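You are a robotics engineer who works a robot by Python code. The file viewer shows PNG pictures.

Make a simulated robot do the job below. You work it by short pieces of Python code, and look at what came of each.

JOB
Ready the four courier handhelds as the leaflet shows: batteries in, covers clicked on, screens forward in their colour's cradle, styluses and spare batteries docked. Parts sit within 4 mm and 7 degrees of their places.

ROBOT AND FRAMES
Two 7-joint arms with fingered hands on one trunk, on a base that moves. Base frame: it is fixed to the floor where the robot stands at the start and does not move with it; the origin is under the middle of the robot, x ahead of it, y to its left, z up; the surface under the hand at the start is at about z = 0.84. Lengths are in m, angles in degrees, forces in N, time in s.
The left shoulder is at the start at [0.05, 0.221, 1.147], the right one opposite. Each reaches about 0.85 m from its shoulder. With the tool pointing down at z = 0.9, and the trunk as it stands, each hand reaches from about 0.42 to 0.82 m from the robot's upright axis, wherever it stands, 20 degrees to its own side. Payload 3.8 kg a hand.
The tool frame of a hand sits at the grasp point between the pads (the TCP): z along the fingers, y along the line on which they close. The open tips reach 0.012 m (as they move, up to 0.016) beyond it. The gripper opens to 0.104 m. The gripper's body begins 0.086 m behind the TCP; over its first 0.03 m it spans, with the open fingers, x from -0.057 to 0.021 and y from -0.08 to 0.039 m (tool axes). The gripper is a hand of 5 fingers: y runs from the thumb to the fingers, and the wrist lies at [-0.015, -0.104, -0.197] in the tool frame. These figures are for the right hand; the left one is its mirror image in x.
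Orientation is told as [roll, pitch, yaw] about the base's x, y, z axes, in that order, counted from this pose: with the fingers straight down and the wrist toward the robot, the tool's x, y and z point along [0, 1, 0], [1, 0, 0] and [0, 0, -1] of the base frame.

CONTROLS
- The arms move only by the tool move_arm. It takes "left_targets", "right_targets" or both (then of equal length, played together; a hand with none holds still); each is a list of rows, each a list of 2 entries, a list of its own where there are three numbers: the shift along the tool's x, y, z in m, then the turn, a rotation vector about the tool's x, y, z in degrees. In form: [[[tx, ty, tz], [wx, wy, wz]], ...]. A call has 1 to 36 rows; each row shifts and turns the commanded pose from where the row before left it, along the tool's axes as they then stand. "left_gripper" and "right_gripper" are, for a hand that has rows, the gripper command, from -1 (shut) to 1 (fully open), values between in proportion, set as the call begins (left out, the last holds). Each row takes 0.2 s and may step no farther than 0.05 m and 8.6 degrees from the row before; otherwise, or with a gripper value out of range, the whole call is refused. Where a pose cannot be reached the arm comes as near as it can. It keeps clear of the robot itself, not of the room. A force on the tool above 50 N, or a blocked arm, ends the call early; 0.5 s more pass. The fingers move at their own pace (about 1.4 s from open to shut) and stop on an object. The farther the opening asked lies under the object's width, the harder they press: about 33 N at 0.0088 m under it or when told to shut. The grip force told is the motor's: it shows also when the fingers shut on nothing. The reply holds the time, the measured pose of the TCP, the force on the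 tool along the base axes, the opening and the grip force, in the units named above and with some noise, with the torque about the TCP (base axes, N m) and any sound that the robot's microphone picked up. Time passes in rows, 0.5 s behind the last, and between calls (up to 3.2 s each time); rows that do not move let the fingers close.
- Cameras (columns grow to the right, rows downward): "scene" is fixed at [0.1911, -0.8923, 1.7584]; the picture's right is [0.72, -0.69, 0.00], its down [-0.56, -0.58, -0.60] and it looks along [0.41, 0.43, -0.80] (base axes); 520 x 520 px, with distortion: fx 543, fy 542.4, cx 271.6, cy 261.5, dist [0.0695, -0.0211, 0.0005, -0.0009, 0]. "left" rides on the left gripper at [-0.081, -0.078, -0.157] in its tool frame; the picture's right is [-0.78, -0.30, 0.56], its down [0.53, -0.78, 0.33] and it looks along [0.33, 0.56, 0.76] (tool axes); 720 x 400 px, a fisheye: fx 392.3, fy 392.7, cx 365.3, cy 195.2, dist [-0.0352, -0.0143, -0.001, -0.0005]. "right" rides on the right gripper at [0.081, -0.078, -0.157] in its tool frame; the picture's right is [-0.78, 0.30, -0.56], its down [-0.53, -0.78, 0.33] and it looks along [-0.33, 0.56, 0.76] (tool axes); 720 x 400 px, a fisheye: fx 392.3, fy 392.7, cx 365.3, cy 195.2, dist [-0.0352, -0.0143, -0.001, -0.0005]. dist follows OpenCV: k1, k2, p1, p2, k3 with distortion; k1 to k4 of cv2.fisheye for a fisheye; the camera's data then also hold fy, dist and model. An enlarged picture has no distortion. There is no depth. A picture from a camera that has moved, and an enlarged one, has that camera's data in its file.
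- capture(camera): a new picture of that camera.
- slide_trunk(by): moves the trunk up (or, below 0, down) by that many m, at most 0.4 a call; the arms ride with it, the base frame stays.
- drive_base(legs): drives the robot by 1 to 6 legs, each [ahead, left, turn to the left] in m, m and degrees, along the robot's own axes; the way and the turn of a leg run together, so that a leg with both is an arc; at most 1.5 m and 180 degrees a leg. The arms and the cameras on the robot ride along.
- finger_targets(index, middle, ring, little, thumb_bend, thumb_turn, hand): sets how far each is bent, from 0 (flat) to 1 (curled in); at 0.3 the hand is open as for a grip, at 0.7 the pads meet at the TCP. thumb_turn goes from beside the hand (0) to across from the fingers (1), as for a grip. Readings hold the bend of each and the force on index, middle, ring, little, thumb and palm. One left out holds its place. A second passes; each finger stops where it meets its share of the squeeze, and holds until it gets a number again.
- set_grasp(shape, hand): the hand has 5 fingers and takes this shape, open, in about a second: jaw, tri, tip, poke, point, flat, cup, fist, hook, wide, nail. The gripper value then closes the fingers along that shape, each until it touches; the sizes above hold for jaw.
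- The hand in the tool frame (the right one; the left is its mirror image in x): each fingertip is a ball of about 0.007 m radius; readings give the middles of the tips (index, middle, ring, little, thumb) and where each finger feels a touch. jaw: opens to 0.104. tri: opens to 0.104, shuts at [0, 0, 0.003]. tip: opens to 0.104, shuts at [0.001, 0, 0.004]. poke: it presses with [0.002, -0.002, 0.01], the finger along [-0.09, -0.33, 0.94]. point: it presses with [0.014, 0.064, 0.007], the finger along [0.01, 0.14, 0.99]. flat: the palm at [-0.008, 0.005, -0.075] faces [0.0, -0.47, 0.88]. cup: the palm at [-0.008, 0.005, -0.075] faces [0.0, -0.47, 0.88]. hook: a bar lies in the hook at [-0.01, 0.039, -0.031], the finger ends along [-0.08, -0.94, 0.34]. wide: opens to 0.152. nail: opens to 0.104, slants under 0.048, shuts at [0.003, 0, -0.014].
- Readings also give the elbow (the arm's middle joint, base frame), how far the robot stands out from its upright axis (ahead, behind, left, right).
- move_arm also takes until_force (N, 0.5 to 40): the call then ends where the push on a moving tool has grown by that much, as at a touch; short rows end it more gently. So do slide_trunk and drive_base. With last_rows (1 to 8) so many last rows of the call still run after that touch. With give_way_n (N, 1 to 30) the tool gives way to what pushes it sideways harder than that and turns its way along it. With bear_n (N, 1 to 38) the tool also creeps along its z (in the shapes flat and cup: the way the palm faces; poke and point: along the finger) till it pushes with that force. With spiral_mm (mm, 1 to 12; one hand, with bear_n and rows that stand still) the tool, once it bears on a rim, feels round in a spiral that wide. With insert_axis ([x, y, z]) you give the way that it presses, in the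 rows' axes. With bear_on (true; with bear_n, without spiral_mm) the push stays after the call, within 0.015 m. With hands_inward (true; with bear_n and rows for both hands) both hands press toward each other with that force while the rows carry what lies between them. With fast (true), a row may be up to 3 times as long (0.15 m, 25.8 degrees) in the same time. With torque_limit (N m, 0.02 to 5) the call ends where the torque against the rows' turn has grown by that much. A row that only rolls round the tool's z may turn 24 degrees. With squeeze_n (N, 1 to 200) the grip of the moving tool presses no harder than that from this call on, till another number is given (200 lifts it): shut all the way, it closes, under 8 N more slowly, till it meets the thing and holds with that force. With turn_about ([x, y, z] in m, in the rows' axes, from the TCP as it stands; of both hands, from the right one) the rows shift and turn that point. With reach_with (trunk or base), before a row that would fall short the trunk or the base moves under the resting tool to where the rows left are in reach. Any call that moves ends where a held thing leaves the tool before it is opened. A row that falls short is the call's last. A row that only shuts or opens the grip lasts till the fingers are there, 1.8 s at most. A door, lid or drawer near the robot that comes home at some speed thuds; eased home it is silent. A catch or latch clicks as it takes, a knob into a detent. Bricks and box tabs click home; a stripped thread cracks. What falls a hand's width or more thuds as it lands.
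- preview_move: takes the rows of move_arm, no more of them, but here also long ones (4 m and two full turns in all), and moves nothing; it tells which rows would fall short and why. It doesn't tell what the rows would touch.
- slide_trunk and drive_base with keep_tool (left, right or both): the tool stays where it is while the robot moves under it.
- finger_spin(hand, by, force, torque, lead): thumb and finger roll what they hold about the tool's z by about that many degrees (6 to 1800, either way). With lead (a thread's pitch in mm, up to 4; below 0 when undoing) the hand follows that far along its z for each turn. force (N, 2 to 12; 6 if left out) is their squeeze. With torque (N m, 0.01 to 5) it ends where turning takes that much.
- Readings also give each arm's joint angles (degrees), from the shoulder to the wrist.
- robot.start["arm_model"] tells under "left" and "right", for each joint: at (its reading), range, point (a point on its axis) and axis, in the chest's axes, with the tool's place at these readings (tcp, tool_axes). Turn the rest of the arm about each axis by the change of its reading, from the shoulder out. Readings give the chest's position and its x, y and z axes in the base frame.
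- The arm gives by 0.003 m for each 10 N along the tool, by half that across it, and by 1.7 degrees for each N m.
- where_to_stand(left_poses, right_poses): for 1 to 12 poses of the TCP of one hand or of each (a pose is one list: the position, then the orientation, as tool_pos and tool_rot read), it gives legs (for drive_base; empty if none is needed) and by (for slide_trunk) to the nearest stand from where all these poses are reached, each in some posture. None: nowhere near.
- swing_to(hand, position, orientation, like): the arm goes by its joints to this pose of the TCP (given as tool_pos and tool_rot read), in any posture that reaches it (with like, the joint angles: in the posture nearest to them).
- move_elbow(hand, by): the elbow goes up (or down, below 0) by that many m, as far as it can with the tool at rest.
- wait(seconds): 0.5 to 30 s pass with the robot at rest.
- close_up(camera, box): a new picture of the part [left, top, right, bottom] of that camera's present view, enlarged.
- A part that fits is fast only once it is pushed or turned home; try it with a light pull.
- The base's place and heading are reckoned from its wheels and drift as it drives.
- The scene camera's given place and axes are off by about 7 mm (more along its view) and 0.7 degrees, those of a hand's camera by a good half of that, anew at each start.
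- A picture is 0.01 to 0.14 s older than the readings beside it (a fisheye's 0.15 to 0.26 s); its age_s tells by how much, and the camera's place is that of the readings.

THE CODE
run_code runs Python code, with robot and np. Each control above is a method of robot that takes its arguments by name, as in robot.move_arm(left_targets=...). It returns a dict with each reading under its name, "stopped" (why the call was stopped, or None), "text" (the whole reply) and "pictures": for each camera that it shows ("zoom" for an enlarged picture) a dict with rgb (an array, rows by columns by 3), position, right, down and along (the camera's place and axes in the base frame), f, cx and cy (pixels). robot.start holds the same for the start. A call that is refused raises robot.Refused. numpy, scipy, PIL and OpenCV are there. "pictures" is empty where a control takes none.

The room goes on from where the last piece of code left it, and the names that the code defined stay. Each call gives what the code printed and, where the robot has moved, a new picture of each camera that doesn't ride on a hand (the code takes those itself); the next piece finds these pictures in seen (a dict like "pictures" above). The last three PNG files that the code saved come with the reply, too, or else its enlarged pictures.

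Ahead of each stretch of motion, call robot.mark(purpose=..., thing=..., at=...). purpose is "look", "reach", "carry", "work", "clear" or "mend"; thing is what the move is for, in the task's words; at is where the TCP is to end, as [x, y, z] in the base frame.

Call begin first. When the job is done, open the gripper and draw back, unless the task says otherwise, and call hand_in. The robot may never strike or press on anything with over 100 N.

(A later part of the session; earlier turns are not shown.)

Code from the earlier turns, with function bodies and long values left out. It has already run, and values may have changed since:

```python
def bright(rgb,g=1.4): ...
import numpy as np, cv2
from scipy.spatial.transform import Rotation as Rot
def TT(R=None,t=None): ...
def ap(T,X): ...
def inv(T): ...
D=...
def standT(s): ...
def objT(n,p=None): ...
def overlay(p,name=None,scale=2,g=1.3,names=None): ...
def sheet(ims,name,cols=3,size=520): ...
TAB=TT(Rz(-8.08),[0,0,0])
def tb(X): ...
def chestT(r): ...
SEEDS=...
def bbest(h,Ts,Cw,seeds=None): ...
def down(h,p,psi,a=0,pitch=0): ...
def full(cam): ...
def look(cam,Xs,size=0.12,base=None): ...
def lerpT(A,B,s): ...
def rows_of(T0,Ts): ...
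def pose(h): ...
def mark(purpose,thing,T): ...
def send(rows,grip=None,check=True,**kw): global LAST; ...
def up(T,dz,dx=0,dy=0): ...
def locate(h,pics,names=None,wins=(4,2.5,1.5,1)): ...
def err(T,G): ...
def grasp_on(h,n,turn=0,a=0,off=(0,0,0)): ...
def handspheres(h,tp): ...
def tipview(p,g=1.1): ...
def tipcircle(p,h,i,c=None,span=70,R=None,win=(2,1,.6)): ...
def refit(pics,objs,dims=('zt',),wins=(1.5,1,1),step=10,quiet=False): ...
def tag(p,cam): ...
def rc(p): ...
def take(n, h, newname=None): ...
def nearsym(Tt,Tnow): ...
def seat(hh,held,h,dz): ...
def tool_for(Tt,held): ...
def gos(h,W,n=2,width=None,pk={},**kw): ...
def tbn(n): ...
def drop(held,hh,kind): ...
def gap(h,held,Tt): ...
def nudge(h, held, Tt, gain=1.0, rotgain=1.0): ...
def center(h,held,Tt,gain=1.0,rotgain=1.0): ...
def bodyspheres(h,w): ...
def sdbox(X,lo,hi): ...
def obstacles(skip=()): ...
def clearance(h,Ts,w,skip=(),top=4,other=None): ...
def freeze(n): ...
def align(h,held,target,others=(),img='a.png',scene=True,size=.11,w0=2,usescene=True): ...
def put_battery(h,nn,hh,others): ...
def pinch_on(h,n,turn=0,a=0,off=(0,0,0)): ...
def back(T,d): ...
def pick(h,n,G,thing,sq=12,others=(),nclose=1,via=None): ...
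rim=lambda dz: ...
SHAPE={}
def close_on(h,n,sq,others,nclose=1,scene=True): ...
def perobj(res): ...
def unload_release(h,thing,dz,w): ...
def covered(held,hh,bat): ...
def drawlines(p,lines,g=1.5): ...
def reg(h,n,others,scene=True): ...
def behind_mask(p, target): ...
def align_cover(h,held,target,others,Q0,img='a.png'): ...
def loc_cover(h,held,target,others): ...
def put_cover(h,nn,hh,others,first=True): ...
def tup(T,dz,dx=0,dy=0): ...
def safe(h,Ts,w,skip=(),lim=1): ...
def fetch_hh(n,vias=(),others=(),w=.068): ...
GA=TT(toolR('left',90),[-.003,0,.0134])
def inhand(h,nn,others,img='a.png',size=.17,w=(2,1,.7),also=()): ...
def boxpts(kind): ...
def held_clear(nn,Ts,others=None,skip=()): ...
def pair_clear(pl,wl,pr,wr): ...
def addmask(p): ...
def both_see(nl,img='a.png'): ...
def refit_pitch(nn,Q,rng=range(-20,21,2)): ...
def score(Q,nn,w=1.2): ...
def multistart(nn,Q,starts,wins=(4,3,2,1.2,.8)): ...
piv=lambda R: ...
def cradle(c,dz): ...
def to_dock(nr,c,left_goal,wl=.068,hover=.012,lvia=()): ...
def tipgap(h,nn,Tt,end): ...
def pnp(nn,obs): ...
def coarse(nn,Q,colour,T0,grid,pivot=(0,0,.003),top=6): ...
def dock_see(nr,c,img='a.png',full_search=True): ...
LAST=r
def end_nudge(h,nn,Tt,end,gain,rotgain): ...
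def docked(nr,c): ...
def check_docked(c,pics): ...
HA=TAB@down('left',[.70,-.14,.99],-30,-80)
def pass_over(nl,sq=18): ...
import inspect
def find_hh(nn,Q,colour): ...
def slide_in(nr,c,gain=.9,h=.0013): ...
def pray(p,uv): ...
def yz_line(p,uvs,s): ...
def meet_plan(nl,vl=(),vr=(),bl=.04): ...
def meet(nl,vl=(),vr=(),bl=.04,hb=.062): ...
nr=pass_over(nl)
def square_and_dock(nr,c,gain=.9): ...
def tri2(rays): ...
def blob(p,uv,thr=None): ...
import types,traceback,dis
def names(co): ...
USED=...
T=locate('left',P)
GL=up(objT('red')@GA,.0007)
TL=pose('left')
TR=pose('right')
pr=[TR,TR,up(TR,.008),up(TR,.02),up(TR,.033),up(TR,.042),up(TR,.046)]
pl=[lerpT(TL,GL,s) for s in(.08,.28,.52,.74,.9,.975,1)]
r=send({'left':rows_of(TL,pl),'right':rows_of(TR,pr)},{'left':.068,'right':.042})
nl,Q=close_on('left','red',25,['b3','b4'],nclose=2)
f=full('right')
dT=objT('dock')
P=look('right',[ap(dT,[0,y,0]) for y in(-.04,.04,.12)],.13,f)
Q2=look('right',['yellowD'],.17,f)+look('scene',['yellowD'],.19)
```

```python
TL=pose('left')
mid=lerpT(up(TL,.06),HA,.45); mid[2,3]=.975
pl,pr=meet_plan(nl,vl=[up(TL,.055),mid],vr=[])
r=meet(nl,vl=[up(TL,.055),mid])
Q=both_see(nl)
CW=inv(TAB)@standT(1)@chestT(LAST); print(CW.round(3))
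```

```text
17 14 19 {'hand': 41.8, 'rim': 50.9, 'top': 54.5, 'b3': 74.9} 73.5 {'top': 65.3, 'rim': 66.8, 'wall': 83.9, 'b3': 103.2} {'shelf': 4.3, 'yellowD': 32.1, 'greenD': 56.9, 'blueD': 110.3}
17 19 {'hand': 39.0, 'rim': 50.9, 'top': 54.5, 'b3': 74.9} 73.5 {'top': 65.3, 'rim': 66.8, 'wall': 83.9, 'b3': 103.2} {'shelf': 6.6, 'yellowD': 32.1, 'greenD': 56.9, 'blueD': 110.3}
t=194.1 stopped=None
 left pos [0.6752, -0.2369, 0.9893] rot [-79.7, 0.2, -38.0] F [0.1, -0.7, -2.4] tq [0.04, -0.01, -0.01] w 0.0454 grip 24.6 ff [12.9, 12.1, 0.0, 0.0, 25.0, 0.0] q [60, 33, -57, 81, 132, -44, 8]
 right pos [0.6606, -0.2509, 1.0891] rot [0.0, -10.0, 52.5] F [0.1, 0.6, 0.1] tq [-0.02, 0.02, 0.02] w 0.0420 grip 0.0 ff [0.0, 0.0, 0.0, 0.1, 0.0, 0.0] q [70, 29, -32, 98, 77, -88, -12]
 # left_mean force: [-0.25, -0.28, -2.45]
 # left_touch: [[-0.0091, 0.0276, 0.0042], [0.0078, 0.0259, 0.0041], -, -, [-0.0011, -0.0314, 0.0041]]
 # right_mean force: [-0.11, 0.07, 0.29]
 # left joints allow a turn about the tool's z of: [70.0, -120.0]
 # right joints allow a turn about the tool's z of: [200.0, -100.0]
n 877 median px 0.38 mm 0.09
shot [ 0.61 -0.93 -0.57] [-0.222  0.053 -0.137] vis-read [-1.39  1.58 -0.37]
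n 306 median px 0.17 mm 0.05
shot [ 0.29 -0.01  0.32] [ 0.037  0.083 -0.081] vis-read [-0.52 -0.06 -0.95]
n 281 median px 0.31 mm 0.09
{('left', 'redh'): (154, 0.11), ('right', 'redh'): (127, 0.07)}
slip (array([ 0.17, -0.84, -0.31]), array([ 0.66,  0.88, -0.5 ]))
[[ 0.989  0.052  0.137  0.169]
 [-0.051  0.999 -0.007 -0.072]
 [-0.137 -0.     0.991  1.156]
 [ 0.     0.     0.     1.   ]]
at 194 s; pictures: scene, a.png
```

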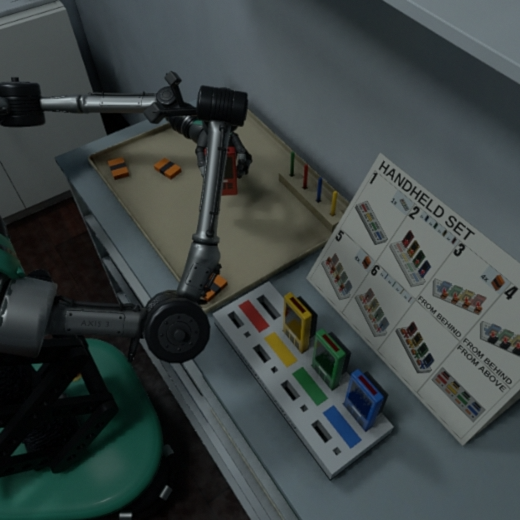

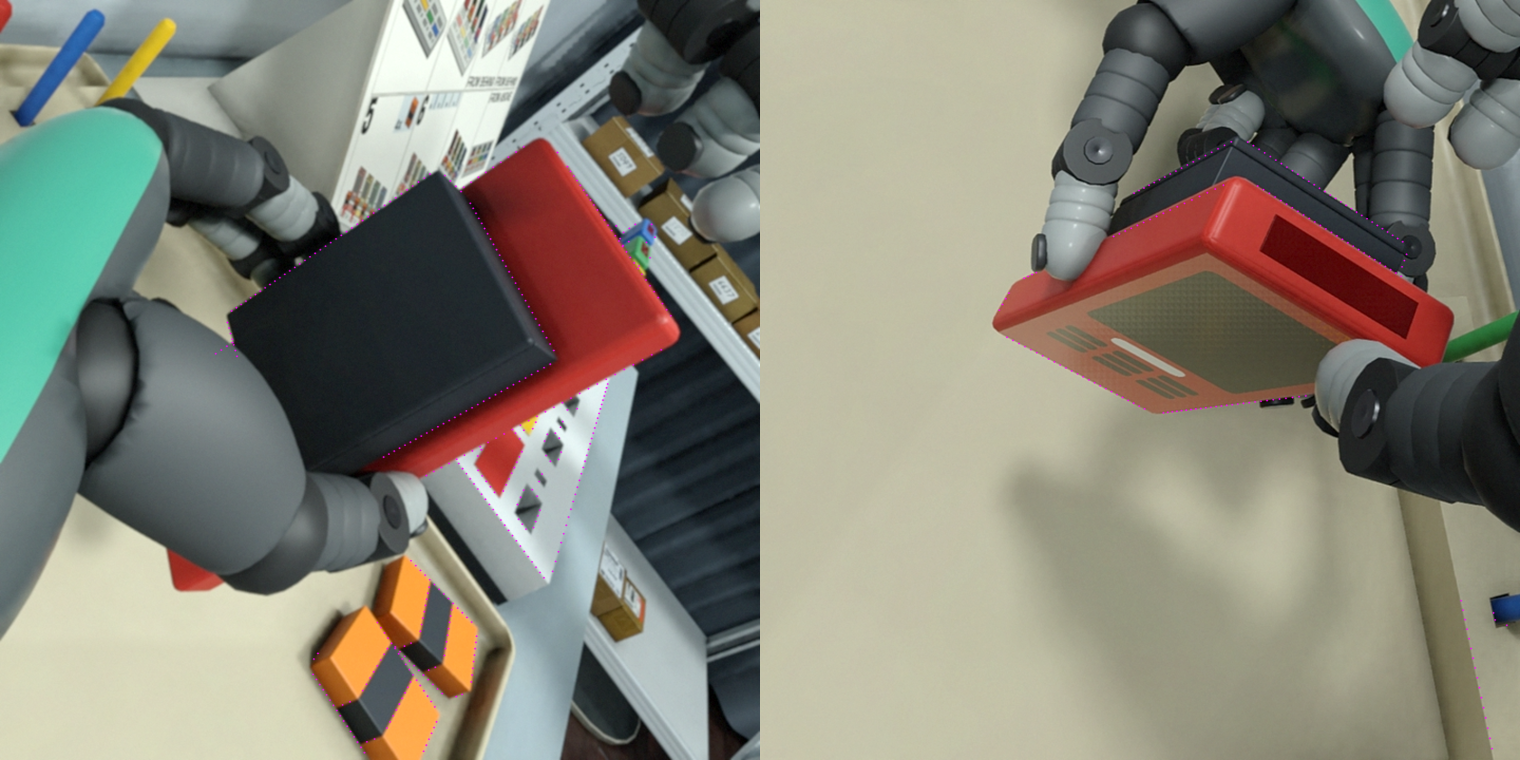

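```python
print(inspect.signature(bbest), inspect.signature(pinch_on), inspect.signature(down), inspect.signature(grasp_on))
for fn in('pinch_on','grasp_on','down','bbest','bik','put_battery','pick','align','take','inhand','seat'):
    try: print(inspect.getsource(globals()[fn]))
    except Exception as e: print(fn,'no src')
for n in('b3','b4','b7','b8'): Tn=inv(TAB)@objT(n); print(n,Tn[:3,3].round(4),np.degrees(np.arctan2(Tn[1,0],Tn[0,0])).round(1))
out=bbest('right',[down('right',[.563,-.475,.9],90,62),down('right',[.563,-.475,.9],-90,-62)],CW,SEEDS['right'] if isinstance(SEEDS,dict) else SEEDS)
print(out)
```

```text
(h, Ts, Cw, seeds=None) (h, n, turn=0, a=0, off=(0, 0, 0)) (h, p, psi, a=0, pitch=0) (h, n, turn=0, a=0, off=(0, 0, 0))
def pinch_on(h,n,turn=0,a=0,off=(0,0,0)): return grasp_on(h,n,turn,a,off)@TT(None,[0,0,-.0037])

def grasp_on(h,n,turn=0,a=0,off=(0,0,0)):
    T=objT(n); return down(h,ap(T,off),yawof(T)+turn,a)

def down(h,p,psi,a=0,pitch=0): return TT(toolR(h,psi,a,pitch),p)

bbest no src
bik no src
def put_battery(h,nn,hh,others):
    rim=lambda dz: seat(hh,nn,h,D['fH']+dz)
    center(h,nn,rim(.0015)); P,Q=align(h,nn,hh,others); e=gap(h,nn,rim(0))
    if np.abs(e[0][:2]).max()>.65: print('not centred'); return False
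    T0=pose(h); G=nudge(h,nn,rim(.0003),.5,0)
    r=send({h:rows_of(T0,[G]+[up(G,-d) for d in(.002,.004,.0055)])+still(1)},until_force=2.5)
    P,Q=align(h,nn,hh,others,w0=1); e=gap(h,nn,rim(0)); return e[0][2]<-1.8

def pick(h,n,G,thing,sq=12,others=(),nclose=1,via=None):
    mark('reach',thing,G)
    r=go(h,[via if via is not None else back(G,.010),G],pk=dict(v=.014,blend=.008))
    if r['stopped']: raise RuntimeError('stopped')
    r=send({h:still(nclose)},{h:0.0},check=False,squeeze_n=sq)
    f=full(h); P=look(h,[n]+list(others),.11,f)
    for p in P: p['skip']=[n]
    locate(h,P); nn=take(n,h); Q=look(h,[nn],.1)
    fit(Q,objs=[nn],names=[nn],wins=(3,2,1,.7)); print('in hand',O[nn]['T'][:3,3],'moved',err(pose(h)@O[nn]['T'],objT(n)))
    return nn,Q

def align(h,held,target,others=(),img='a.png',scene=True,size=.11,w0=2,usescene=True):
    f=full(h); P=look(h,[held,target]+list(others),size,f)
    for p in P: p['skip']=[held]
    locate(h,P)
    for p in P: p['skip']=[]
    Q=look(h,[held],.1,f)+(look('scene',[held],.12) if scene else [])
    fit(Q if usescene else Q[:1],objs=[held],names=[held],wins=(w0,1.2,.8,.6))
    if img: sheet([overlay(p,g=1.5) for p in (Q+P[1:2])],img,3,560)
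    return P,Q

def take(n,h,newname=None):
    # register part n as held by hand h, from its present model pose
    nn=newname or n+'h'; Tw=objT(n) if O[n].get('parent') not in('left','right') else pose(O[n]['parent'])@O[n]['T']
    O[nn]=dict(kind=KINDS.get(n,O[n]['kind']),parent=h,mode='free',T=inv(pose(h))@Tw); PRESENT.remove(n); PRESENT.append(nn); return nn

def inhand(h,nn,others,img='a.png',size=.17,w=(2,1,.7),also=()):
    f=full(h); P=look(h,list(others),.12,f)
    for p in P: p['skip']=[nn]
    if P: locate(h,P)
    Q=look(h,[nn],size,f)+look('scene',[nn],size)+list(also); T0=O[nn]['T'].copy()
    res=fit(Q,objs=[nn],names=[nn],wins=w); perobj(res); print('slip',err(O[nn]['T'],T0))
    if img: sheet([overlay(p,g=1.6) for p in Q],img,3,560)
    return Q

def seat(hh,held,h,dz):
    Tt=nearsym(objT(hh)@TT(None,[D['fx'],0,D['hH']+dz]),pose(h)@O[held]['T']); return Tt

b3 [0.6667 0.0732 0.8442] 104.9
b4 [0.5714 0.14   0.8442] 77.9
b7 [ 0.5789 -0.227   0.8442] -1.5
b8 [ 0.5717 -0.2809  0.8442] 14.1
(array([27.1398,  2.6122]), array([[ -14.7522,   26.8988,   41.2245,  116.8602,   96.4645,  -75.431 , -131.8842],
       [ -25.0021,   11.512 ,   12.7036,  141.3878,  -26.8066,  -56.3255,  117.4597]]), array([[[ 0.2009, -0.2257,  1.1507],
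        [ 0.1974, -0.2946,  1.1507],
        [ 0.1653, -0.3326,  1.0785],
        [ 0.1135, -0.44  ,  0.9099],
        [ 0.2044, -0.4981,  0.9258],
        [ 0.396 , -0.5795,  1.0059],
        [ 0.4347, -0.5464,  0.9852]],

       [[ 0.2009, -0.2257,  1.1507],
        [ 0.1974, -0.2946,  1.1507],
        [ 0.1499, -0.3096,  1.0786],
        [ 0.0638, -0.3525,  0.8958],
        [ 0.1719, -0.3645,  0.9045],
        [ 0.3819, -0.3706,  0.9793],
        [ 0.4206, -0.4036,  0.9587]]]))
at 194 s; pictures: none, as the robot has not moved
```

```python
def bat_grasp(e,s,t,d=.018,z=.008):
    # tool pose in the battery's frame: pinch across the width near end e, tool y = s*battery y, leaning t degrees over that end
    tz=np.array([-e*np.sin(np.radians(t)),0,-np.cos(np.radians(t))]); ty=np.array([0,s,0.]); tx=np.cross(ty,tz)
    return TT(np.c_[tx,ty,tz],[e*d,0,z])@TT(None,[0,0,-.0037])
def bat_slot(i,e,dz):
    # battery pose with its free end dz above the rim of front slot i, its underside facing away from the robot
    dT=objT('dock'); bx=e*np.array([0,0,1.]); bz=np.array([-1.,0,0]); by=np.cross(bz,bx)
    return dT@TT(np.c_[bx,by,bz],[D['bsx']+D['bH']/2,(1.5-i)*D['dp']+D['bsy'],dz+D['bL']/2])
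print((inv(TAB)@objT('dock')).round(4))
iT=inv(TAB)
for h_ in('left','right'):
    SHAPE[h_]='tip'
    for n,i in(('b3',0),('b4',0),('b3',1),('b4',1),('b7',2),('b8',3),('b7',1)):
        if h_=='left' and i>1: continue
        for e in(1,-1):
            for s in(1,-1):
                g=bat_grasp(e,s,28); G0=objT(n)@g; G1=bat_slot(i,e,-.028)@g
                ang=np.degrees(np.linalg.norm(Rot.from_matrix(G1[:3,:3]@G0[:3,:3].T).as_rotvec()))
                if ang>140: continue
                Ts=[G0,up(lerpT(G0,G1,.5),.08),up(G1,.035),G1]
                m,q,_=bbest(h_,[iT@T_ for T_ in Ts],CW,SEEDS[h_] if isinstance(SEEDS,dict) else SEEDS)
                if m.min()<0: continue
                print(h_,n,i,e,s,'turn',round(ang),'margins',m.round(0),'q0',q[0].round(0),'q1',q[-1].round(0))
SHAPE.clear()
```

```text
[[ 1.      0.0018  0.      0.5975]
 [-0.0018  1.      0.     -0.531 ]
 [ 0.      0.      1.      0.8803]
 [ 0.      0.      0.      1.    ]]
left b3 0 1 -1 turn 129 margins [19. 16.  9. 10.] q0 [  7.  21.  -2. 125.  24. -76.  43.] q1 [ 56. -13. -87.  89. -12. -66.  -5.]
left b3 0 -1 1 turn 112 margins [ 0. 39.  9. 10.] q0 [  95.   -2. -130.   27.  133. -115. -129.] q1 [ 56. -13. -87.  89. -12. -66.  -5.]
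left b4 0 1 -1 turn 113 margins [17.  5.  9. 10.] q0 [ -6.  27.  21. 127.  61. -81.   6.] q1 [ 56. -13. -87.  89. -12. -66.  -5.]
left b4 0 -1 1 turn 127 margins [12. 34.  9. 10.] q0 [ 108.   26. -125.   93.  114. -103. -121.] q1 [ 56. -13. -87.  89. -12. -66.  -5.]
right b3 0 -1 -1 turn 112 margins [39.  9. 10. 13.] q0 [ 65.  16. -73.  92.  42. -54.  65.] q1 [  16.  115.  -53.  131. -123.  -28.  125.]
right b3 1 -1 -1 turn 112 margins [39.  9. 24. 26.] q0 [ 65.  16. -73.  92.  42. -54.  65.] q1 [ -16.   26.   42.  118.   97.  -76. -132.]
right b7 2 1 1 turn 90 margins [27. 31. 37. 37.] q0 [ 70.  41. -69.  77. 114. -88. -51.] q1 [  91.  110. -109.  101.   -9.   48.    2.]
right b7 2 1 -1 turn 90 margins [10.  7.  6.  9.] q0 [ 109.   11. -127.   76.  109. -105.  135.] q1 [-21.   8.  30. 135.  -6. -48. 100.]
right b8 3 1 1 turn 91 margins [19. 39. 42. 41.] q0 [ 80.  41. -83.  71. 121. -96. -68.] q1 [  85.  102. -106.   79.   -3.   62.   -2.]
right b8 3 1 -1 turn 91 margins [13.  9. 18. 21.] q0 [ 112.   19. -128.   90.   96. -102.  127.] q1 [ -5.   4.  46. 123.  15. -48.  71.]
right b7 1 1 1 turn 90 margins [27. 26. 24. 26.] q0 [ 70.  41. -69.  77. 114. -88. -51.] q1 [ -16.   26.   42.  118.   97.  -76. -132.]
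at 194 s; pictures: none, as the robot has not moved
```

```python
nr=pass_over(nl)
```

```text
t=195.5 stopped=None
 right pos [0.6624, -0.2506, 1.0532] rot [1.2, -10.7, 51.8] F [-0.1, -0.2, 1.1] tq [0.0, 0.02, 0.01] w 0.0420 grip 0.2 ff [0.0, 0.0, 0.1, 0.0, 0.0, 0.1] q [65, 30, -32, 100, 76, -84, -14]
 # left_touch: [[-0.01, 0.027, 0.0041], [0.0077, 0.0264, 0.0042], -, -, [-0.0008, -0.0313, 0.0027]]
 # right joints allow a turn about the tool's z of: [200.0, -140.0]
t=197.8 stopped=None
 right pos [0.6623, -0.2502, 1.0533] rot [1.1, -10.7, 51.9] F [0.3, 0.9, -0.4] tq [0.05, -0.06, 0.02] w 0.0106 grip 17.4 ff [7.9, 8.7, 0.0, 0.0, 15.4, 0.1] q [65, 30, -32, 100, 76, -84, -14]
 # left_mean force: [-0.22, -0.45, -2.38]
 # left_touch: [[-0.0086, 0.0268, 0.0036], [0.0074, 0.0264, 0.0043], -, -, [0.0, -0.0313, 0.0028]]
 # right_mean force: [0.31, 0.42, 0.21]
 # right_touch: [[0.0078, 0.0061, 0.0036], [-0.0093, 0.0053, 0.0037], -, -, [0.0002, -0.0104, 0.0025]]
 # right joints allow a turn about the tool's z of: [200.0, -140.0]
left force [-0.2, -1.2, -2.1] [12.8, 12.5, 0.1, 0.0, 24.5, 0.1] [[ 0.0072  0.01    0.0046]
 [-0.0096  0.0098  0.0042]
 [-0.0001 -0.0153  0.0018]]
t=199.3 stopped=None
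 left pos [0.675, -0.2369, 0.9897] rot [-80.1, 0.2, -38.0] F [1.0, 0.1, -0.2] tq [0.03, -0.02, 0.03] w 0.0721 grip 0.2 ff [0.0, 0.0, 0.0, 0.0, 0.0, 0.1] q [60, 33, -57, 81, 133, -44, 8]
 # left_mean force: [-0.16, -0.71, -0.89]
 # right_mean force: [-0.09, 0.59, 0.14]
 # right_touch: [[0.008, 0.0054, 0.0039], [-0.0093, 0.0063, 0.0042], -, -, [0.0004, -0.0091, 0.0017]]
 # left joints allow a turn about the tool's z of: [70.0, -120.0]
right force [-1.1, -1.0, 0.1] [7.6, 7.9, 0.1, 0.1, 15.9, 0.0] [[ 0.0072  0.01    0.0046]
 [-0.0096  0.0098  0.0042]
 [-0.0001 -0.0153  0.0018]]
n 967 median px 0.30 mm 0.07
shot [-0.72 -0.56 -0.42] [-0.252  0.127  0.007] vis-read [-1.03  1.95 -0.24]
n 303 median px 0.19 mm 0.05
shot [-0.36 -0.5   0.6 ] [ 0.043  0.038 -0.053] vis-read [ 0.5   0.99 -1.71]
coarse [ 0.     -0.0015  0.001   2.      0.      3.    ] [73. 71. 67. 66.]
[209, 209, 209, 208, 191]
n 254 median px 0.42 mm 0.11
{('left', 'redr'): (130, 0.14), ('right', 'redr'): (124, 0.05)}
in hand vs plan (array([ 0.75, -3.62,  0.41]), array([ 1.63, -0.57,  1.48]))
at 199 s; pictures: scene, a.png
```

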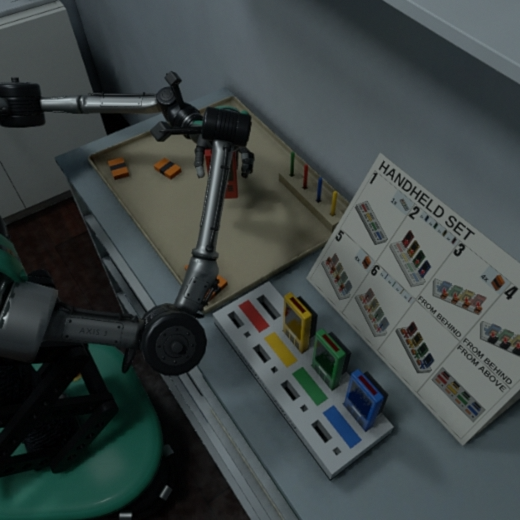

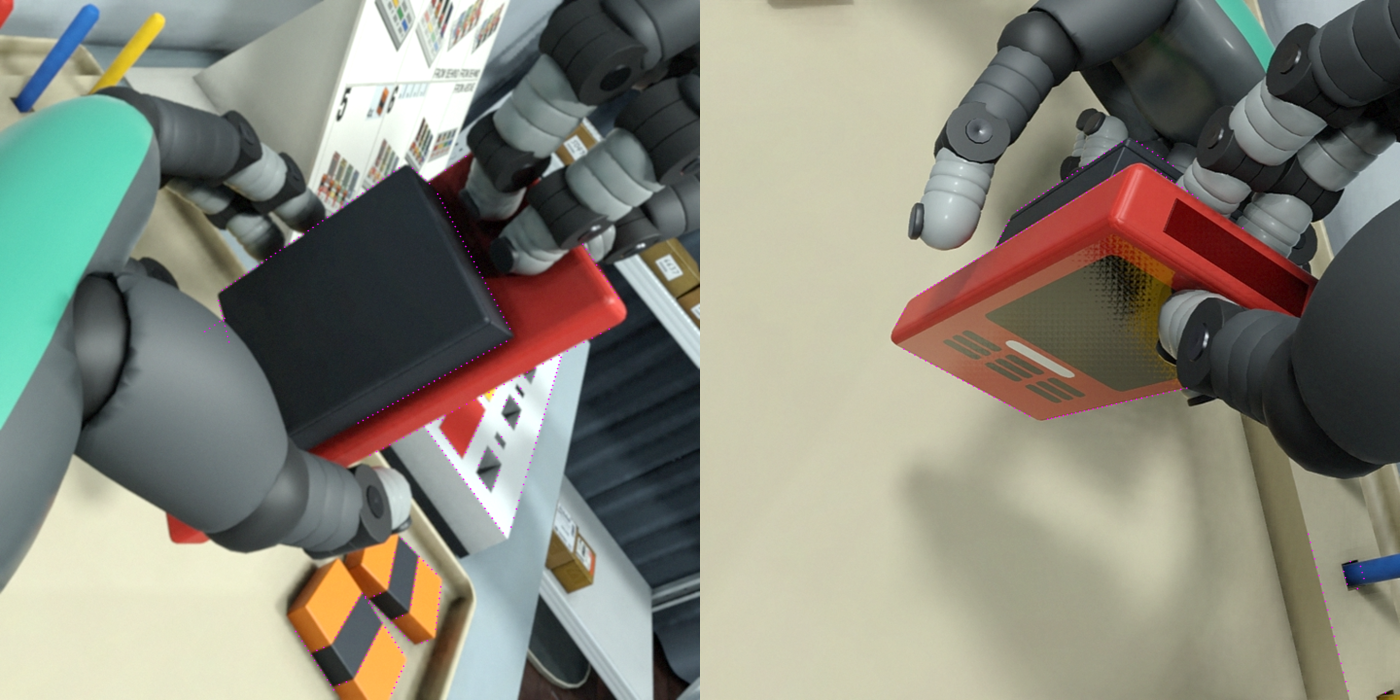

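```python
TL=pose('left'); TR=pose('right')
def prev(WL=None,WR=None):
    kw={}
    n=max(len(WL or []),len(WR or []))
    for h_,W in(('left',WL),('right',WR)):
        if W: kw[h_+'_targets']=rows_of(pose(h_),list(W)+[W[-1]]*(n-len(W)))
    r=robot.preview_move(**kw); return r
GRr=tool_for(cradle('red',.006),nr)
for n_,t in(('b4',28),('b3',28)):
    g=bat_grasp(1,-1,t); G0=objT(n_)@g; G1=bat_slot(0,1,-.028)@g
    print((iT@G0)[:3].round(3)); print((iT@G1)[:3].round(3))
    WL=[back(TL,.05),up(G0,.05),G0,up(G0,.05),up(lerpT(G0,G1,.5),.06),up(G1,.04),G1]
    WR=[up(TR,.01),up(GRr,.02),GRr,up(GRr,.012)]
    r=prev(WL,WR); print(n_,t,r['text'])
```

```text
[[ 0.185  0.978 -0.098  0.576]
 [ 0.863 -0.209 -0.459  0.159]
 [-0.469  0.    -0.883  0.855]]
[[ 0.469 -0.002  0.883  0.557]
 [-0.001 -1.    -0.002 -0.389]
 [ 0.883  0.    -0.469  0.9  ]]
b4 28 every row is in reach
left fingertips at the last pose, as now bent (base frame): [[0.492, -0.506, 0.888], [0.5, -0.507, 0.903], [0.461, -0.451, 0.946], [0.461, -0.45, 0.96], [0.508, -0.42, 0.896]]
right fingertips at the last pose, as now bent (base frame): [[0.578, -0.481, 1.033], [0.576, -0.497, 1.033], [0.557, -0.512, 1.101], [0.556, -0.524, 1.107], [0.552, -0.486, 1.034]]
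[[-0.226  0.967  0.12   0.662]
 [ 0.853  0.256 -0.454  0.092]
 [-0.469  0.    -0.883  0.855]]
[[ 0.469 -0.002  0.883  0.557]
 [-0.001 -1.    -0.002 -0.389]
 [ 0.883  0.    -0.469  0.9  ]]
b3 28 every row is in reach
left fingertips at the last pose, as now bent (base frame): [[0.492, -0.506, 0.888], [0.5, -0.507, 0.903], [0.461, -0.451, 0.946], [0.461, -0.45, 0.96], [0.508, -0.42, 0.896]]
right fingertips at the last pose, as now bent (base frame): [[0.578, -0.481, 1.033], [0.576, -0.497, 1.033], [0.557, -0.512, 1.101], [0.556, -0.524, 1.107], [0.552, -0.486, 1.034]]
at 199 s; pictures: scene
```

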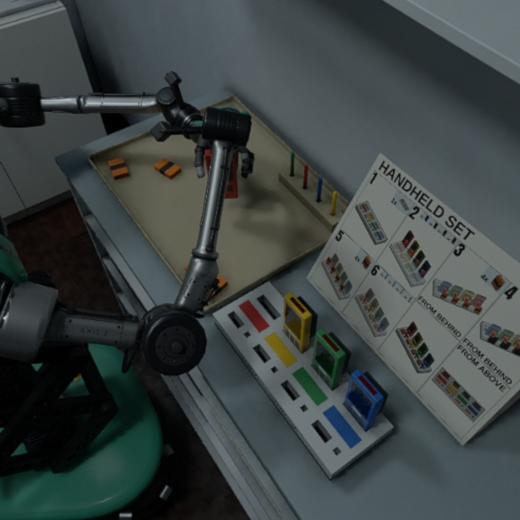

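```python
SHAPE['left']='tip'; SHAPE['right']='tip'
for h_,n_,e,s,i in(('left','b4',1,-1,0),('left','b3',1,-1,1),('right','b3',-1,-1,1),('right','b7',1,1,2),('right','b8',1,1,3)):
    for t in(20,28,35):
        g=bat_grasp(e,s,t); G0=objT(n_)@g; G1=bat_slot(i,e,-.028)@g
        print(h_,n_,t,clearance(h_,G0,.046,[n_]),'|',clearance(h_,G1,.046,[n_]))
SHAPE.clear()
g=bat_grasp(1,-1,28); G0=objT('b3')@g; G1=bat_slot(1,1,-.028)@g
WL=[back(TL,.05),up(G0,.05),G0,up(G0,.05),up(lerpT(G0,G1,.5),.06),up(G1,.04),G1]
print(prev(WL,WR)['text'])
p=look('scene',['b4'],.16)[0]; sheet([overlay(p,g=1.6)],'a.png',1,800)
```

```text
left b4 20 {'rim': -5.8, 'top': 0.7, 'b3': 57.7, 'shelf': 290.6} | {'dock': 10.1, 'rim': 38.7, 'top': 46.2, 'b8': 55.1}
left b4 28 {'rim': -5.8, 'top': 0.6, 'b3': 58.8, 'shelf': 300.2} | {'dock': 10.2, 'rim': 39.5, 'top': 46.3, 'b8': 57.0}
left b4 35 {'rim': -9.2, 'top': 0.6, 'b3': 59.3, 'shelf': 312.1} | {'dock': 10.3, 'rim': 39.6, 'top': 46.3, 'b8': 58.0}
left b3 20 {'top': 0.7, 'b4': 33.9, 'rim': 41.2, 'wall': 248.5} | {'dock': 10.1, 'top': 46.2, 'yellowD': 51.9, 'greenD': 63.2}
left b3 28 {'top': 0.6, 'b4': 30.1, 'rim': 34.3, 'wall': 249.9} | {'dock': 10.2, 'top': 46.3, 'yellowD': 51.9, 'greenD': 63.1}
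left b3 35 {'top': 0.6, 'b4': 26.5, 'rim': 26.8, 'wall': 251.0} | {'dock': 10.3, 'top': 46.3, 'yellowD': 51.9, 'greenD': 63.1}
right b3 20 {'top': 0.7, 'b4': 76.5, 'rim': 82.6, 'rack': 172.4} | {'dock': 10.1, 'top': 46.2, 'yellowD': 52.0, 'greenD': 62.6}
right b3 28 {'top': 0.6, 'b4': 76.5, 'rim': 83.1, 'b7': 162.3} | {'dock': 10.2, 'top': 46.3, 'yellowD': 51.9, 'greenD': 62.6}
right b3 35 {'top': 0.6, 'b4': 76.6, 'rim': 83.4, 'b7': 139.2} | {'dock': 10.3, 'top': 46.3, 'yellowD': 51.9, 'greenD': 62.5}
right b7 20 {'b8': -6.6, 'top': 0.7, 'rim': 43.3, 'dock': 65.3} | {'dock': 10.1, 'top': 46.2, 'greenD': 51.9, 'yellowD': 53.8}
right b7 28 {'b8': -6.6, 'top': 0.6, 'rim': 42.0, 'dock': 64.7} | {'dock': 10.2, 'top': 46.3, 'greenD': 51.9, 'yellowD': 53.7}
right b7 35 {'b8': -6.5, 'top': 0.6, 'rim': 40.4, 'leaflet': 51.5} | {'dock': 10.3, 'top': 46.3, 'greenD': 51.8, 'yellowD': 53.7}
right b8 20 {'b7': -8.2, 'top': 0.7, 'rim': 2.3, 'dock': 23.1} | {'dock': 10.1, 'top': 46.2, 'blueD': 52.1, 'greenD': 53.7}
right b8 28 {'b7': -8.4, 'top': 0.6, 'rim': 2.4, 'dock': 23.6} | {'dock': 10.2, 'top': 46.3, 'blueD': 52.0, 'greenD': 53.6}
right b8 35 {'b7': -8.8, 'top': 0.6, 'rim': 2.4, 'dock': 24.0} | {'dock': 10.3, 'top': 46.3, 'blueD': 52.0, 'greenD': 53.6}
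left hand would fall short: row 6, 7 (row 6: joint 2 at its end (1 is at the shoulder); short by 0.044 m and 10.0 degrees; no clear posture reaches the last pose from here; it does with the base -0.071 m ahead and -0.071 to the left; it does with the tool turned by [-7.0, 1.0, -13.0] degrees about the base axes; with reach_with the robot looks for a place from which the rows are in reach)
left fingertips at the last pose, as now bent (base frame): [[0.48, -0.591, 0.888], [0.488, -0.592, 0.903], [0.449, -0.536, 0.946], [0.449, -0.535, 0.96], [0.495, -0.506, 0.896]]
right fingertips at the last pose, as now bent (base frame): [[0.578, -0.481, 1.033], [0.576, -0.497, 1.033], [0.557, -0.512, 1.101], [0.556, -0.524, 1.107], [0.552, -0.486, 1.034]]
at 199 s; pictures: scene, a.png
```

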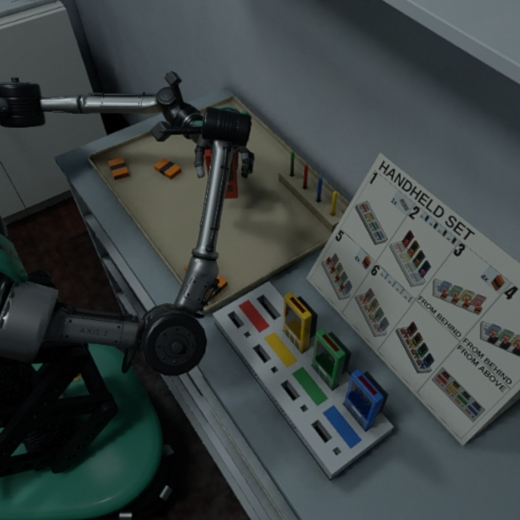

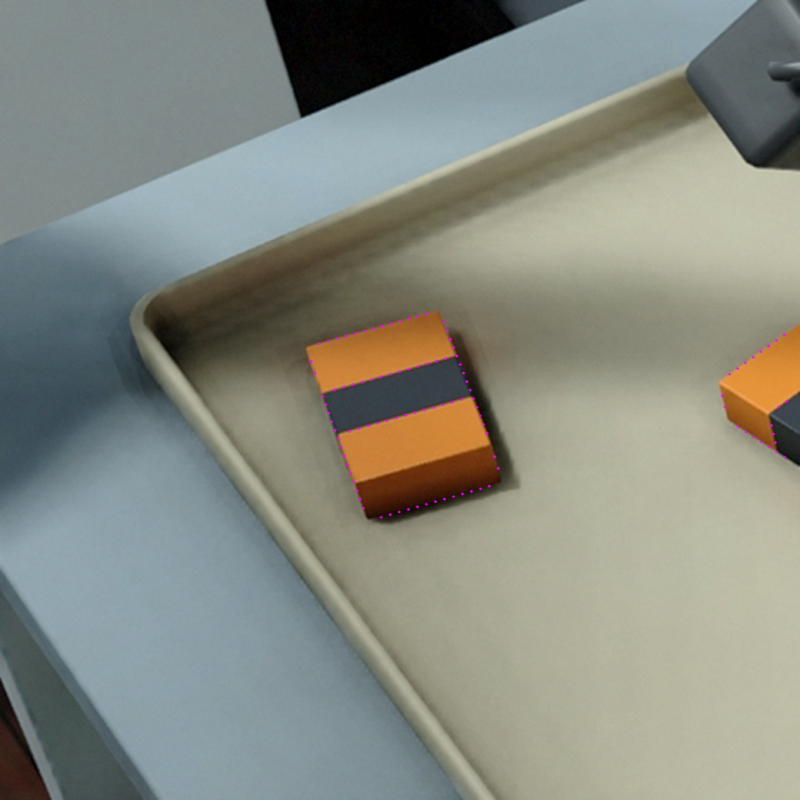

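```python
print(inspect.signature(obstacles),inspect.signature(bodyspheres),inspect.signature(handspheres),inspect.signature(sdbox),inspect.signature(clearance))
ob=obstacles(()) if len(inspect.signature(obstacles).parameters) else obstacles()
for o in ob:
    if 'rim' in str(o[0]): print(o[0],(iT@o[1])[:3,3].round(4) if hasattr(o[1],'shape') and o[1].shape==(4,4) else o[1],o[2:])
SHAPE['left']='tip'; SHAPE['right']='tip'
S_=bodyspheres('left',.046); print(type(S_),len(S_)); 
print(S_[0] if isinstance(S_,list) else S_)
```

```text
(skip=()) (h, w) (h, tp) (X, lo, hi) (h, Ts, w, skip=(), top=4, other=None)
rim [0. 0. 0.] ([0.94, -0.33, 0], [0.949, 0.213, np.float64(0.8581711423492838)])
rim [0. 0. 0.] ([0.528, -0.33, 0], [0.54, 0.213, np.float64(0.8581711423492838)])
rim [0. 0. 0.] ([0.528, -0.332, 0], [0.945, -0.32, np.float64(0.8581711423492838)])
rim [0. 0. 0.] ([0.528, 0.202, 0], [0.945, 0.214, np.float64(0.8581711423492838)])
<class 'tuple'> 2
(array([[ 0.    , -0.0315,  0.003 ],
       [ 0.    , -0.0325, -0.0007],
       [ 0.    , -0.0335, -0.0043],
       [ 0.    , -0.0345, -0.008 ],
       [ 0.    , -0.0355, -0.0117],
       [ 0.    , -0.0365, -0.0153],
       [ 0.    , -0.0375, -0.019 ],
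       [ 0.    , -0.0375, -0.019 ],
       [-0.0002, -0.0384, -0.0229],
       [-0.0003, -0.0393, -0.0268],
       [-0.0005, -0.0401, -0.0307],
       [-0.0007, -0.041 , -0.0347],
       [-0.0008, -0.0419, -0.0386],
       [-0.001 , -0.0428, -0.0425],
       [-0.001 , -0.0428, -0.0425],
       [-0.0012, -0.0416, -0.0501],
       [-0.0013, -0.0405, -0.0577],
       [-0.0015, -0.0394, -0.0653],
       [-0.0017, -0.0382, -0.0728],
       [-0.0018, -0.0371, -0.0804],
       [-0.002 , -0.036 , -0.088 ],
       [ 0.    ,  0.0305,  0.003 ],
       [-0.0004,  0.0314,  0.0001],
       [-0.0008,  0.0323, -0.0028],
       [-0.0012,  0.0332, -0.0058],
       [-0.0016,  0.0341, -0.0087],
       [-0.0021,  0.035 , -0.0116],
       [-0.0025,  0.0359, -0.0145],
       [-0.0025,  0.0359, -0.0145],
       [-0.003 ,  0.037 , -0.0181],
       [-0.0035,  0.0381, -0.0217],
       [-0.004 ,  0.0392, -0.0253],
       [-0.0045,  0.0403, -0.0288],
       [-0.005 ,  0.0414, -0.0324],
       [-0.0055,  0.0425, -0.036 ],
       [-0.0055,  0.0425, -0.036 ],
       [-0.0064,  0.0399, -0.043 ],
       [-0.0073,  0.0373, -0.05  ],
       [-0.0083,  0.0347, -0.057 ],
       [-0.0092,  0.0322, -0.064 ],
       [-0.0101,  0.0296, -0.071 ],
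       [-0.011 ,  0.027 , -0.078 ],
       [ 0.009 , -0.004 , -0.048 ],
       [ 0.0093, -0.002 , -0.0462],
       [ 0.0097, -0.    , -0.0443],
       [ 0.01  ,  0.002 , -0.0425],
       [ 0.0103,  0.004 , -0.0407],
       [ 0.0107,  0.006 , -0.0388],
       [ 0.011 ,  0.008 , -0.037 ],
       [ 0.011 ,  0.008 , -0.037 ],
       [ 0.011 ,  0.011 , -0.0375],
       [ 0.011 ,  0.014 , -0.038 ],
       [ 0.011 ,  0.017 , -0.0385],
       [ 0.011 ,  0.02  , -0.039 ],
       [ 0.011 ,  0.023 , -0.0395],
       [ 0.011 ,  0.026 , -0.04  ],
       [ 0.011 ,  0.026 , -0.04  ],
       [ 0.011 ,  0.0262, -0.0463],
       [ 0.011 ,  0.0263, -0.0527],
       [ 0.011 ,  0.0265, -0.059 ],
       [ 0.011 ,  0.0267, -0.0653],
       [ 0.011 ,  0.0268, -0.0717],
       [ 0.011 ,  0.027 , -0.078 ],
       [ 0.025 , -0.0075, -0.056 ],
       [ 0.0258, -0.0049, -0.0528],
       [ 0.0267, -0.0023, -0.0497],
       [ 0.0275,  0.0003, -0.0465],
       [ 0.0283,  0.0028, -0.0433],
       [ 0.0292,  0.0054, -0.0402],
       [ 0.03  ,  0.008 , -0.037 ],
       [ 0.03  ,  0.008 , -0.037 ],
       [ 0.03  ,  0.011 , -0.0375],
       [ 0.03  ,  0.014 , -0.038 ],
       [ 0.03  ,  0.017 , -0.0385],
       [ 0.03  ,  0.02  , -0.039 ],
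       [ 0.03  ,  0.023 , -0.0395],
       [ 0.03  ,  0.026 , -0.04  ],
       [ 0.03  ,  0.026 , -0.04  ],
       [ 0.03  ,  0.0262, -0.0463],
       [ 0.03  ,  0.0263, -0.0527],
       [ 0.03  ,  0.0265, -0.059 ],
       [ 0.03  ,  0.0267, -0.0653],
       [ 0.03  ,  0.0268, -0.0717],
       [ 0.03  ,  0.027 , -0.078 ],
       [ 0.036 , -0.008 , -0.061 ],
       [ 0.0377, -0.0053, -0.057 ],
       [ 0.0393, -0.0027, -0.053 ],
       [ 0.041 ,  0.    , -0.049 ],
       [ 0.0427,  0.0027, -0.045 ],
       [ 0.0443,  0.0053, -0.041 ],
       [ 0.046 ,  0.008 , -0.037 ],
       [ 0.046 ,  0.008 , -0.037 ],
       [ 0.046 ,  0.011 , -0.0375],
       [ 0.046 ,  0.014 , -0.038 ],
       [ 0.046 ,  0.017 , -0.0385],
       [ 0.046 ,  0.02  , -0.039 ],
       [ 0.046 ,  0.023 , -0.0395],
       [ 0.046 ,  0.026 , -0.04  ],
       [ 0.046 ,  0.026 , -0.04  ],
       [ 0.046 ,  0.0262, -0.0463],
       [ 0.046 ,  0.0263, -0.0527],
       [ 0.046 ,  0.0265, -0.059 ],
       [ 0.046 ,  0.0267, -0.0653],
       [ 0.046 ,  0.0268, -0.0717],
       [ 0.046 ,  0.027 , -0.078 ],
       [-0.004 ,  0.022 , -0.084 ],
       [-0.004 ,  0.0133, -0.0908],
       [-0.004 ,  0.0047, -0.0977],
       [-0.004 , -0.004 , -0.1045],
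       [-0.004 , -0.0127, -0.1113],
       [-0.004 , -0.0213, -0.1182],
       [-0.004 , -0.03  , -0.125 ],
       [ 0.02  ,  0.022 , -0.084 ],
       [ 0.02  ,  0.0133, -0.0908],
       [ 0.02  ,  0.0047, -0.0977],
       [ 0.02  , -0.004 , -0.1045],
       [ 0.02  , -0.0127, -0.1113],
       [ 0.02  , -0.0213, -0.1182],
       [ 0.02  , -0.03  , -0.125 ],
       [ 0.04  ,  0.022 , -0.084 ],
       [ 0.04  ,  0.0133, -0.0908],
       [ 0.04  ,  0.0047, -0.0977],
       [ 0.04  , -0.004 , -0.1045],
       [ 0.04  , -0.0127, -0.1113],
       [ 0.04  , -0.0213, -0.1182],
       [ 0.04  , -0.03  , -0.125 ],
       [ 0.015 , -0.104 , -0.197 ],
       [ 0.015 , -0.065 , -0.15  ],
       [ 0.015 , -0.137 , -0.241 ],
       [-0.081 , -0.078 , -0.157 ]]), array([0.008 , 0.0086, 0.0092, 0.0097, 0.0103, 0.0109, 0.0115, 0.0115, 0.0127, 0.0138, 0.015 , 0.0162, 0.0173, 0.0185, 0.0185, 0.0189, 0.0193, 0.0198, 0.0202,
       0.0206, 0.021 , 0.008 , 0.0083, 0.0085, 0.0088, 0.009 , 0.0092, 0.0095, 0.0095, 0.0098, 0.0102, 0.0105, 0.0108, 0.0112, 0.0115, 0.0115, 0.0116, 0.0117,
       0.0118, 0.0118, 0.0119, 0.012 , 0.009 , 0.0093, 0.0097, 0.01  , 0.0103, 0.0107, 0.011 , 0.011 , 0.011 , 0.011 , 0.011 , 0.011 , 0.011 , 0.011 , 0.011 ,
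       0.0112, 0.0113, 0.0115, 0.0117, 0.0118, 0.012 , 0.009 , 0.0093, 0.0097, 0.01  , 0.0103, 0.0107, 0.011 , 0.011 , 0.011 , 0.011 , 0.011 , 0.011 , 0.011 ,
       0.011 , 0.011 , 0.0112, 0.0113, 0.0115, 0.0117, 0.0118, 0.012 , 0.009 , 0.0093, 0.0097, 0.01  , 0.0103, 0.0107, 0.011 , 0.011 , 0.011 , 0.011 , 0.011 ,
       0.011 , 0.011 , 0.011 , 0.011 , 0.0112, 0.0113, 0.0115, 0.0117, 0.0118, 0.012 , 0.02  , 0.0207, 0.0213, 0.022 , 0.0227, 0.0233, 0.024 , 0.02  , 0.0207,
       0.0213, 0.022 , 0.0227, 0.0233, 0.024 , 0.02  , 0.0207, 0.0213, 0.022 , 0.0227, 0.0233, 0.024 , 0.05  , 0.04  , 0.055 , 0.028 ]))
at 199 s; pictures: none, as the robot has not moved
```

```python
SHAPE.clear()
s_=p['rgb'].shape[0]/800
print('front inner'); [print(x_) for x_ in yz_line(p,[(172,368),(330,580),(494,797)],s_)]
print('front outer'); [print(x_) for x_ in yz_line(p,[(145,360),(305,580),(465,797)],s_)]
print('left outer top'); [print(x_) for x_ in yz_line(p,[(200,271),(450,164),(680,66)],s_)]
c=ap(objT('b4'),[.015,.03,.005]); p2=look('scene',[c],.08)[0]
sheet([bright(p2['rgb'],1.7)],'a.png',1,900)
for e in(1,-1):
    for sgn in(1,-1): print(e,sgn,tb(ap(objT('b4'),[e*.028,sgn*.018,0])))
```

```text
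front inner
[[0.5292, 0.1935], [0.5281, 0.1877], [0.5269, 0.1819], [0.5257, 0.1762]]
[[0.5293, 0.0967], [0.5282, 0.0915], [0.527, 0.0863], [0.5258, 0.081]]
[[0.5299, 0.0043], [0.5287, -0.0004], [0.5275, -0.0051], [0.5264, -0.0099]]
front outer
[[0.5247, 0.2005], [0.5235, 0.1947], [0.5224, 0.1889], [0.5212, 0.1831]]
[[0.5241, 0.1005], [0.523, 0.0952], [0.5218, 0.09], [0.5207, 0.0847]]
[[0.524, 0.0085], [0.5229, 0.0038], [0.5217, -0.001], [0.5206, -0.0057]]
left outer top
[[0.5513, 0.2244], [0.55, 0.2184], [0.5487, 0.2125], [0.5474, 0.2066]]
[[0.6259, 0.2245], [0.6242, 0.2185], [0.6225, 0.2126], [0.6208, 0.2067]]
[[0.697, 0.2244], [0.6949, 0.2185], [0.6928, 0.2125], [0.6907, 0.2066]]
1 1 [0.5596 0.1711 0.8442]
1 -1 [0.5949 0.1636 0.8442]
-1 1 [0.5479 0.1164 0.8442]
-1 -1 [0.5831 0.1088 0.8442]
at 199 s; pictures: a.png
```

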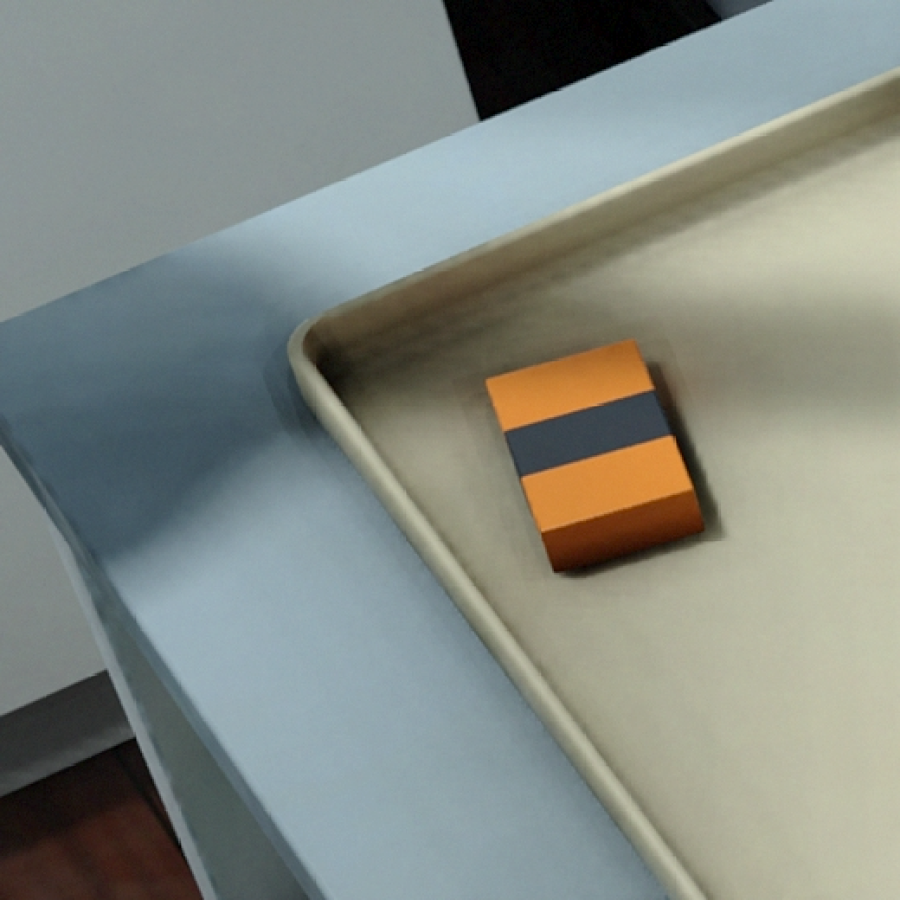

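```python
_obst0=obstacles
def obstacles(skip=()):
    out=[o for o in _obst0(skip) if o[0]!='rim']; To=[o for o in _obst0(()) if o[0]=='rim'][0][1]
    for lo,hi in(([.94,-.33,0],[.952,.213,.862]),([.521,-.33,0],[.529,.213,.862]),([.521,-.33,0],[.534,.213,.849]),([.521,-.331,0],[.95,-.3215,.862]),([.521,.206,0],[.95,.214,.862])):
        out.append(('rim',To,lo,hi))
    return out
SHAPE['left']='tip'; SHAPE['right']='tip'
for t in(16,20,24):
    g=bat_grasp(1,-1,t); G0=objT('b4')@g; G1=bat_slot(0,1,-.028)@g
    print(t,clearance('left',G0,.044,['b4']),clearance('left',G1,.044,['b4']))
    WL=[back(TL,.05),up(G0,.05),G0,up(G0,.05),up(lerpT(G0,G1,.5),.06),up(G1,.04),G1]
    print(prev(WL,WR)['text'].split('\n')[0], bbest('left',[iT@G0,iT@up(G1,.035),iT@G1],CW,SEEDS['left'] if isinstance(SEEDS,dict) else SEEDS)[0])
for n_,e,s,t,i in(('b7',-1,1,28,3),('b7',-1,1,38,3),('b7',-1,-1,28,2),('b7',-1,-1,28,3)):
  for d_ in(.016,.019):
    g=bat_grasp(e,s,t,d_); G0=objT(n_)@g; G1=bat_slot(i,e,-.028)@g
    print(n_,e,s,t,d_,clearance('right',G0,.042,[n_]),clearance('right',G1,.044,[n_]),bbest('right',[iT@G0,iT@up(G1,.035),iT@G1],CW,SEEDS['right'] if isinstance(SEEDS,dict) else SEEDS)[0])
SHAPE.clear()
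```

```text
16 {'top': 0.7, 'rim': 3.9, 'b3': 57.5, 'shelf': 287.4} {'dock': 10.0, 'rim': 32.0, 'top': 46.1, 'b8': 54.3}
left hand would fall short: row 5, 6 (row 5: joint 4 at its end (1 is at the shoulder); short by 0.197 m and 40.0 degrees; another posture of the arm reaches the last pose; with reach_with the robot looks for a place from which the rows are in reach) [11.5826  9.4275  9.9955]
20 {'top': 0.7, 'rim': 1.7, 'b3': 58.3, 'shelf': 290.6} {'dock': 10.1, 'rim': 34.9, 'top': 46.2, 'b8': 55.7}
left hand would fall short: row 5 (row 5: joint 4 at its end (1 is at the shoulder); short by 0.182 m and 37.0 degrees; another posture of the arm reaches the last pose; with reach_with the robot looks for a place from which the rows are in reach) [13.4357  9.3381  9.9377]
24 {'rim': -2.4, 'top': 0.6, 'b3': 59.0, 'shelf': 294.8} {'dock': 10.1, 'rim': 37.5, 'top': 46.2, 'b8': 56.9}
left hand would fall short: row 5 (row 5: joint 4 at its end (1 is at the shoulder); short by 0.155 m and 32.0 degrees; another posture of the arm reaches the last pose; with reach_with the robot looks for a place from which the rows are in reach) [15.4111  9.3091  9.9058]
b7 -1 1 28 0.016 {'b8': -1.4, 'top': 0.6, 'rim': 11.1, 'dock': 67.4} {'dock': 8.2, 'top': 19.4, 'blueD': 52.0, 'greenD': 53.6} [11.5739 17.9347 21.461 ]
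b7 -1 1 28 0.019 {'b8': -0.7, 'top': 0.6, 'rim': 9.0, 'dock': 67.5} {'dock': 11.2, 'top': 22.4, 'blueD': 52.0, 'greenD': 53.6} [10.9857 17.6653 21.1316]
b7 -1 1 38 0.016 {'b8': -1.5, 'top': 0.6, 'rim': 5.4, 'dock': 67.0} {'dock': 8.3, 'top': 29.7, 'blueD': 51.9, 'greenD': 53.5} [ 7.1797 17.5248 20.3711]
b7 -1 1 38 0.019 {'b8': -0.8, 'top': 0.6, 'rim': 3.9, 'dock': 67.2} {'dock': 11.3, 'top': 32.7, 'blueD': 51.9, 'greenD': 53.6} [ 6.6284 17.3154 20.0987]
b7 -1 -1 28 0.016 {'b8': -0.4, 'top': 0.6, 'rim': 1.6, 'dock': 75.1} {'dock': 8.2, 'top': 44.3, 'greenD': 51.8, 'yellowD': 54.0} [10.1204 37.0341 37.1573]
b7 -1 -1 28 0.019 {'b8': 0.4, 'top': 0.6, 'rim': 2.8, 'dock': 75.2} {'dock': 11.2, 'top': 47.3, 'greenD': 51.8, 'yellowD': 54.0} [10.204  37.0899 36.9064]
b7 -1 -1 28 0.016 {'b8': -0.4, 'top': 0.6, 'rim': 1.6, 'dock': 75.1} {'dock': 8.2, 'top': 44.3, 'blueD': 52.0, 'greenD': 53.8} [10.1204 41.8336 40.9724]
b7 -1 -1 28 0.019 {'b8': 0.4, 'top': 0.6, 'rim': 2.8, 'dock': 75.2} {'dock': 11.2, 'top': 47.3, 'blueD': 52.0, 'greenD': 53.8} [10.204  41.6224 41.5148]
at 199 s; pictures: scene
```

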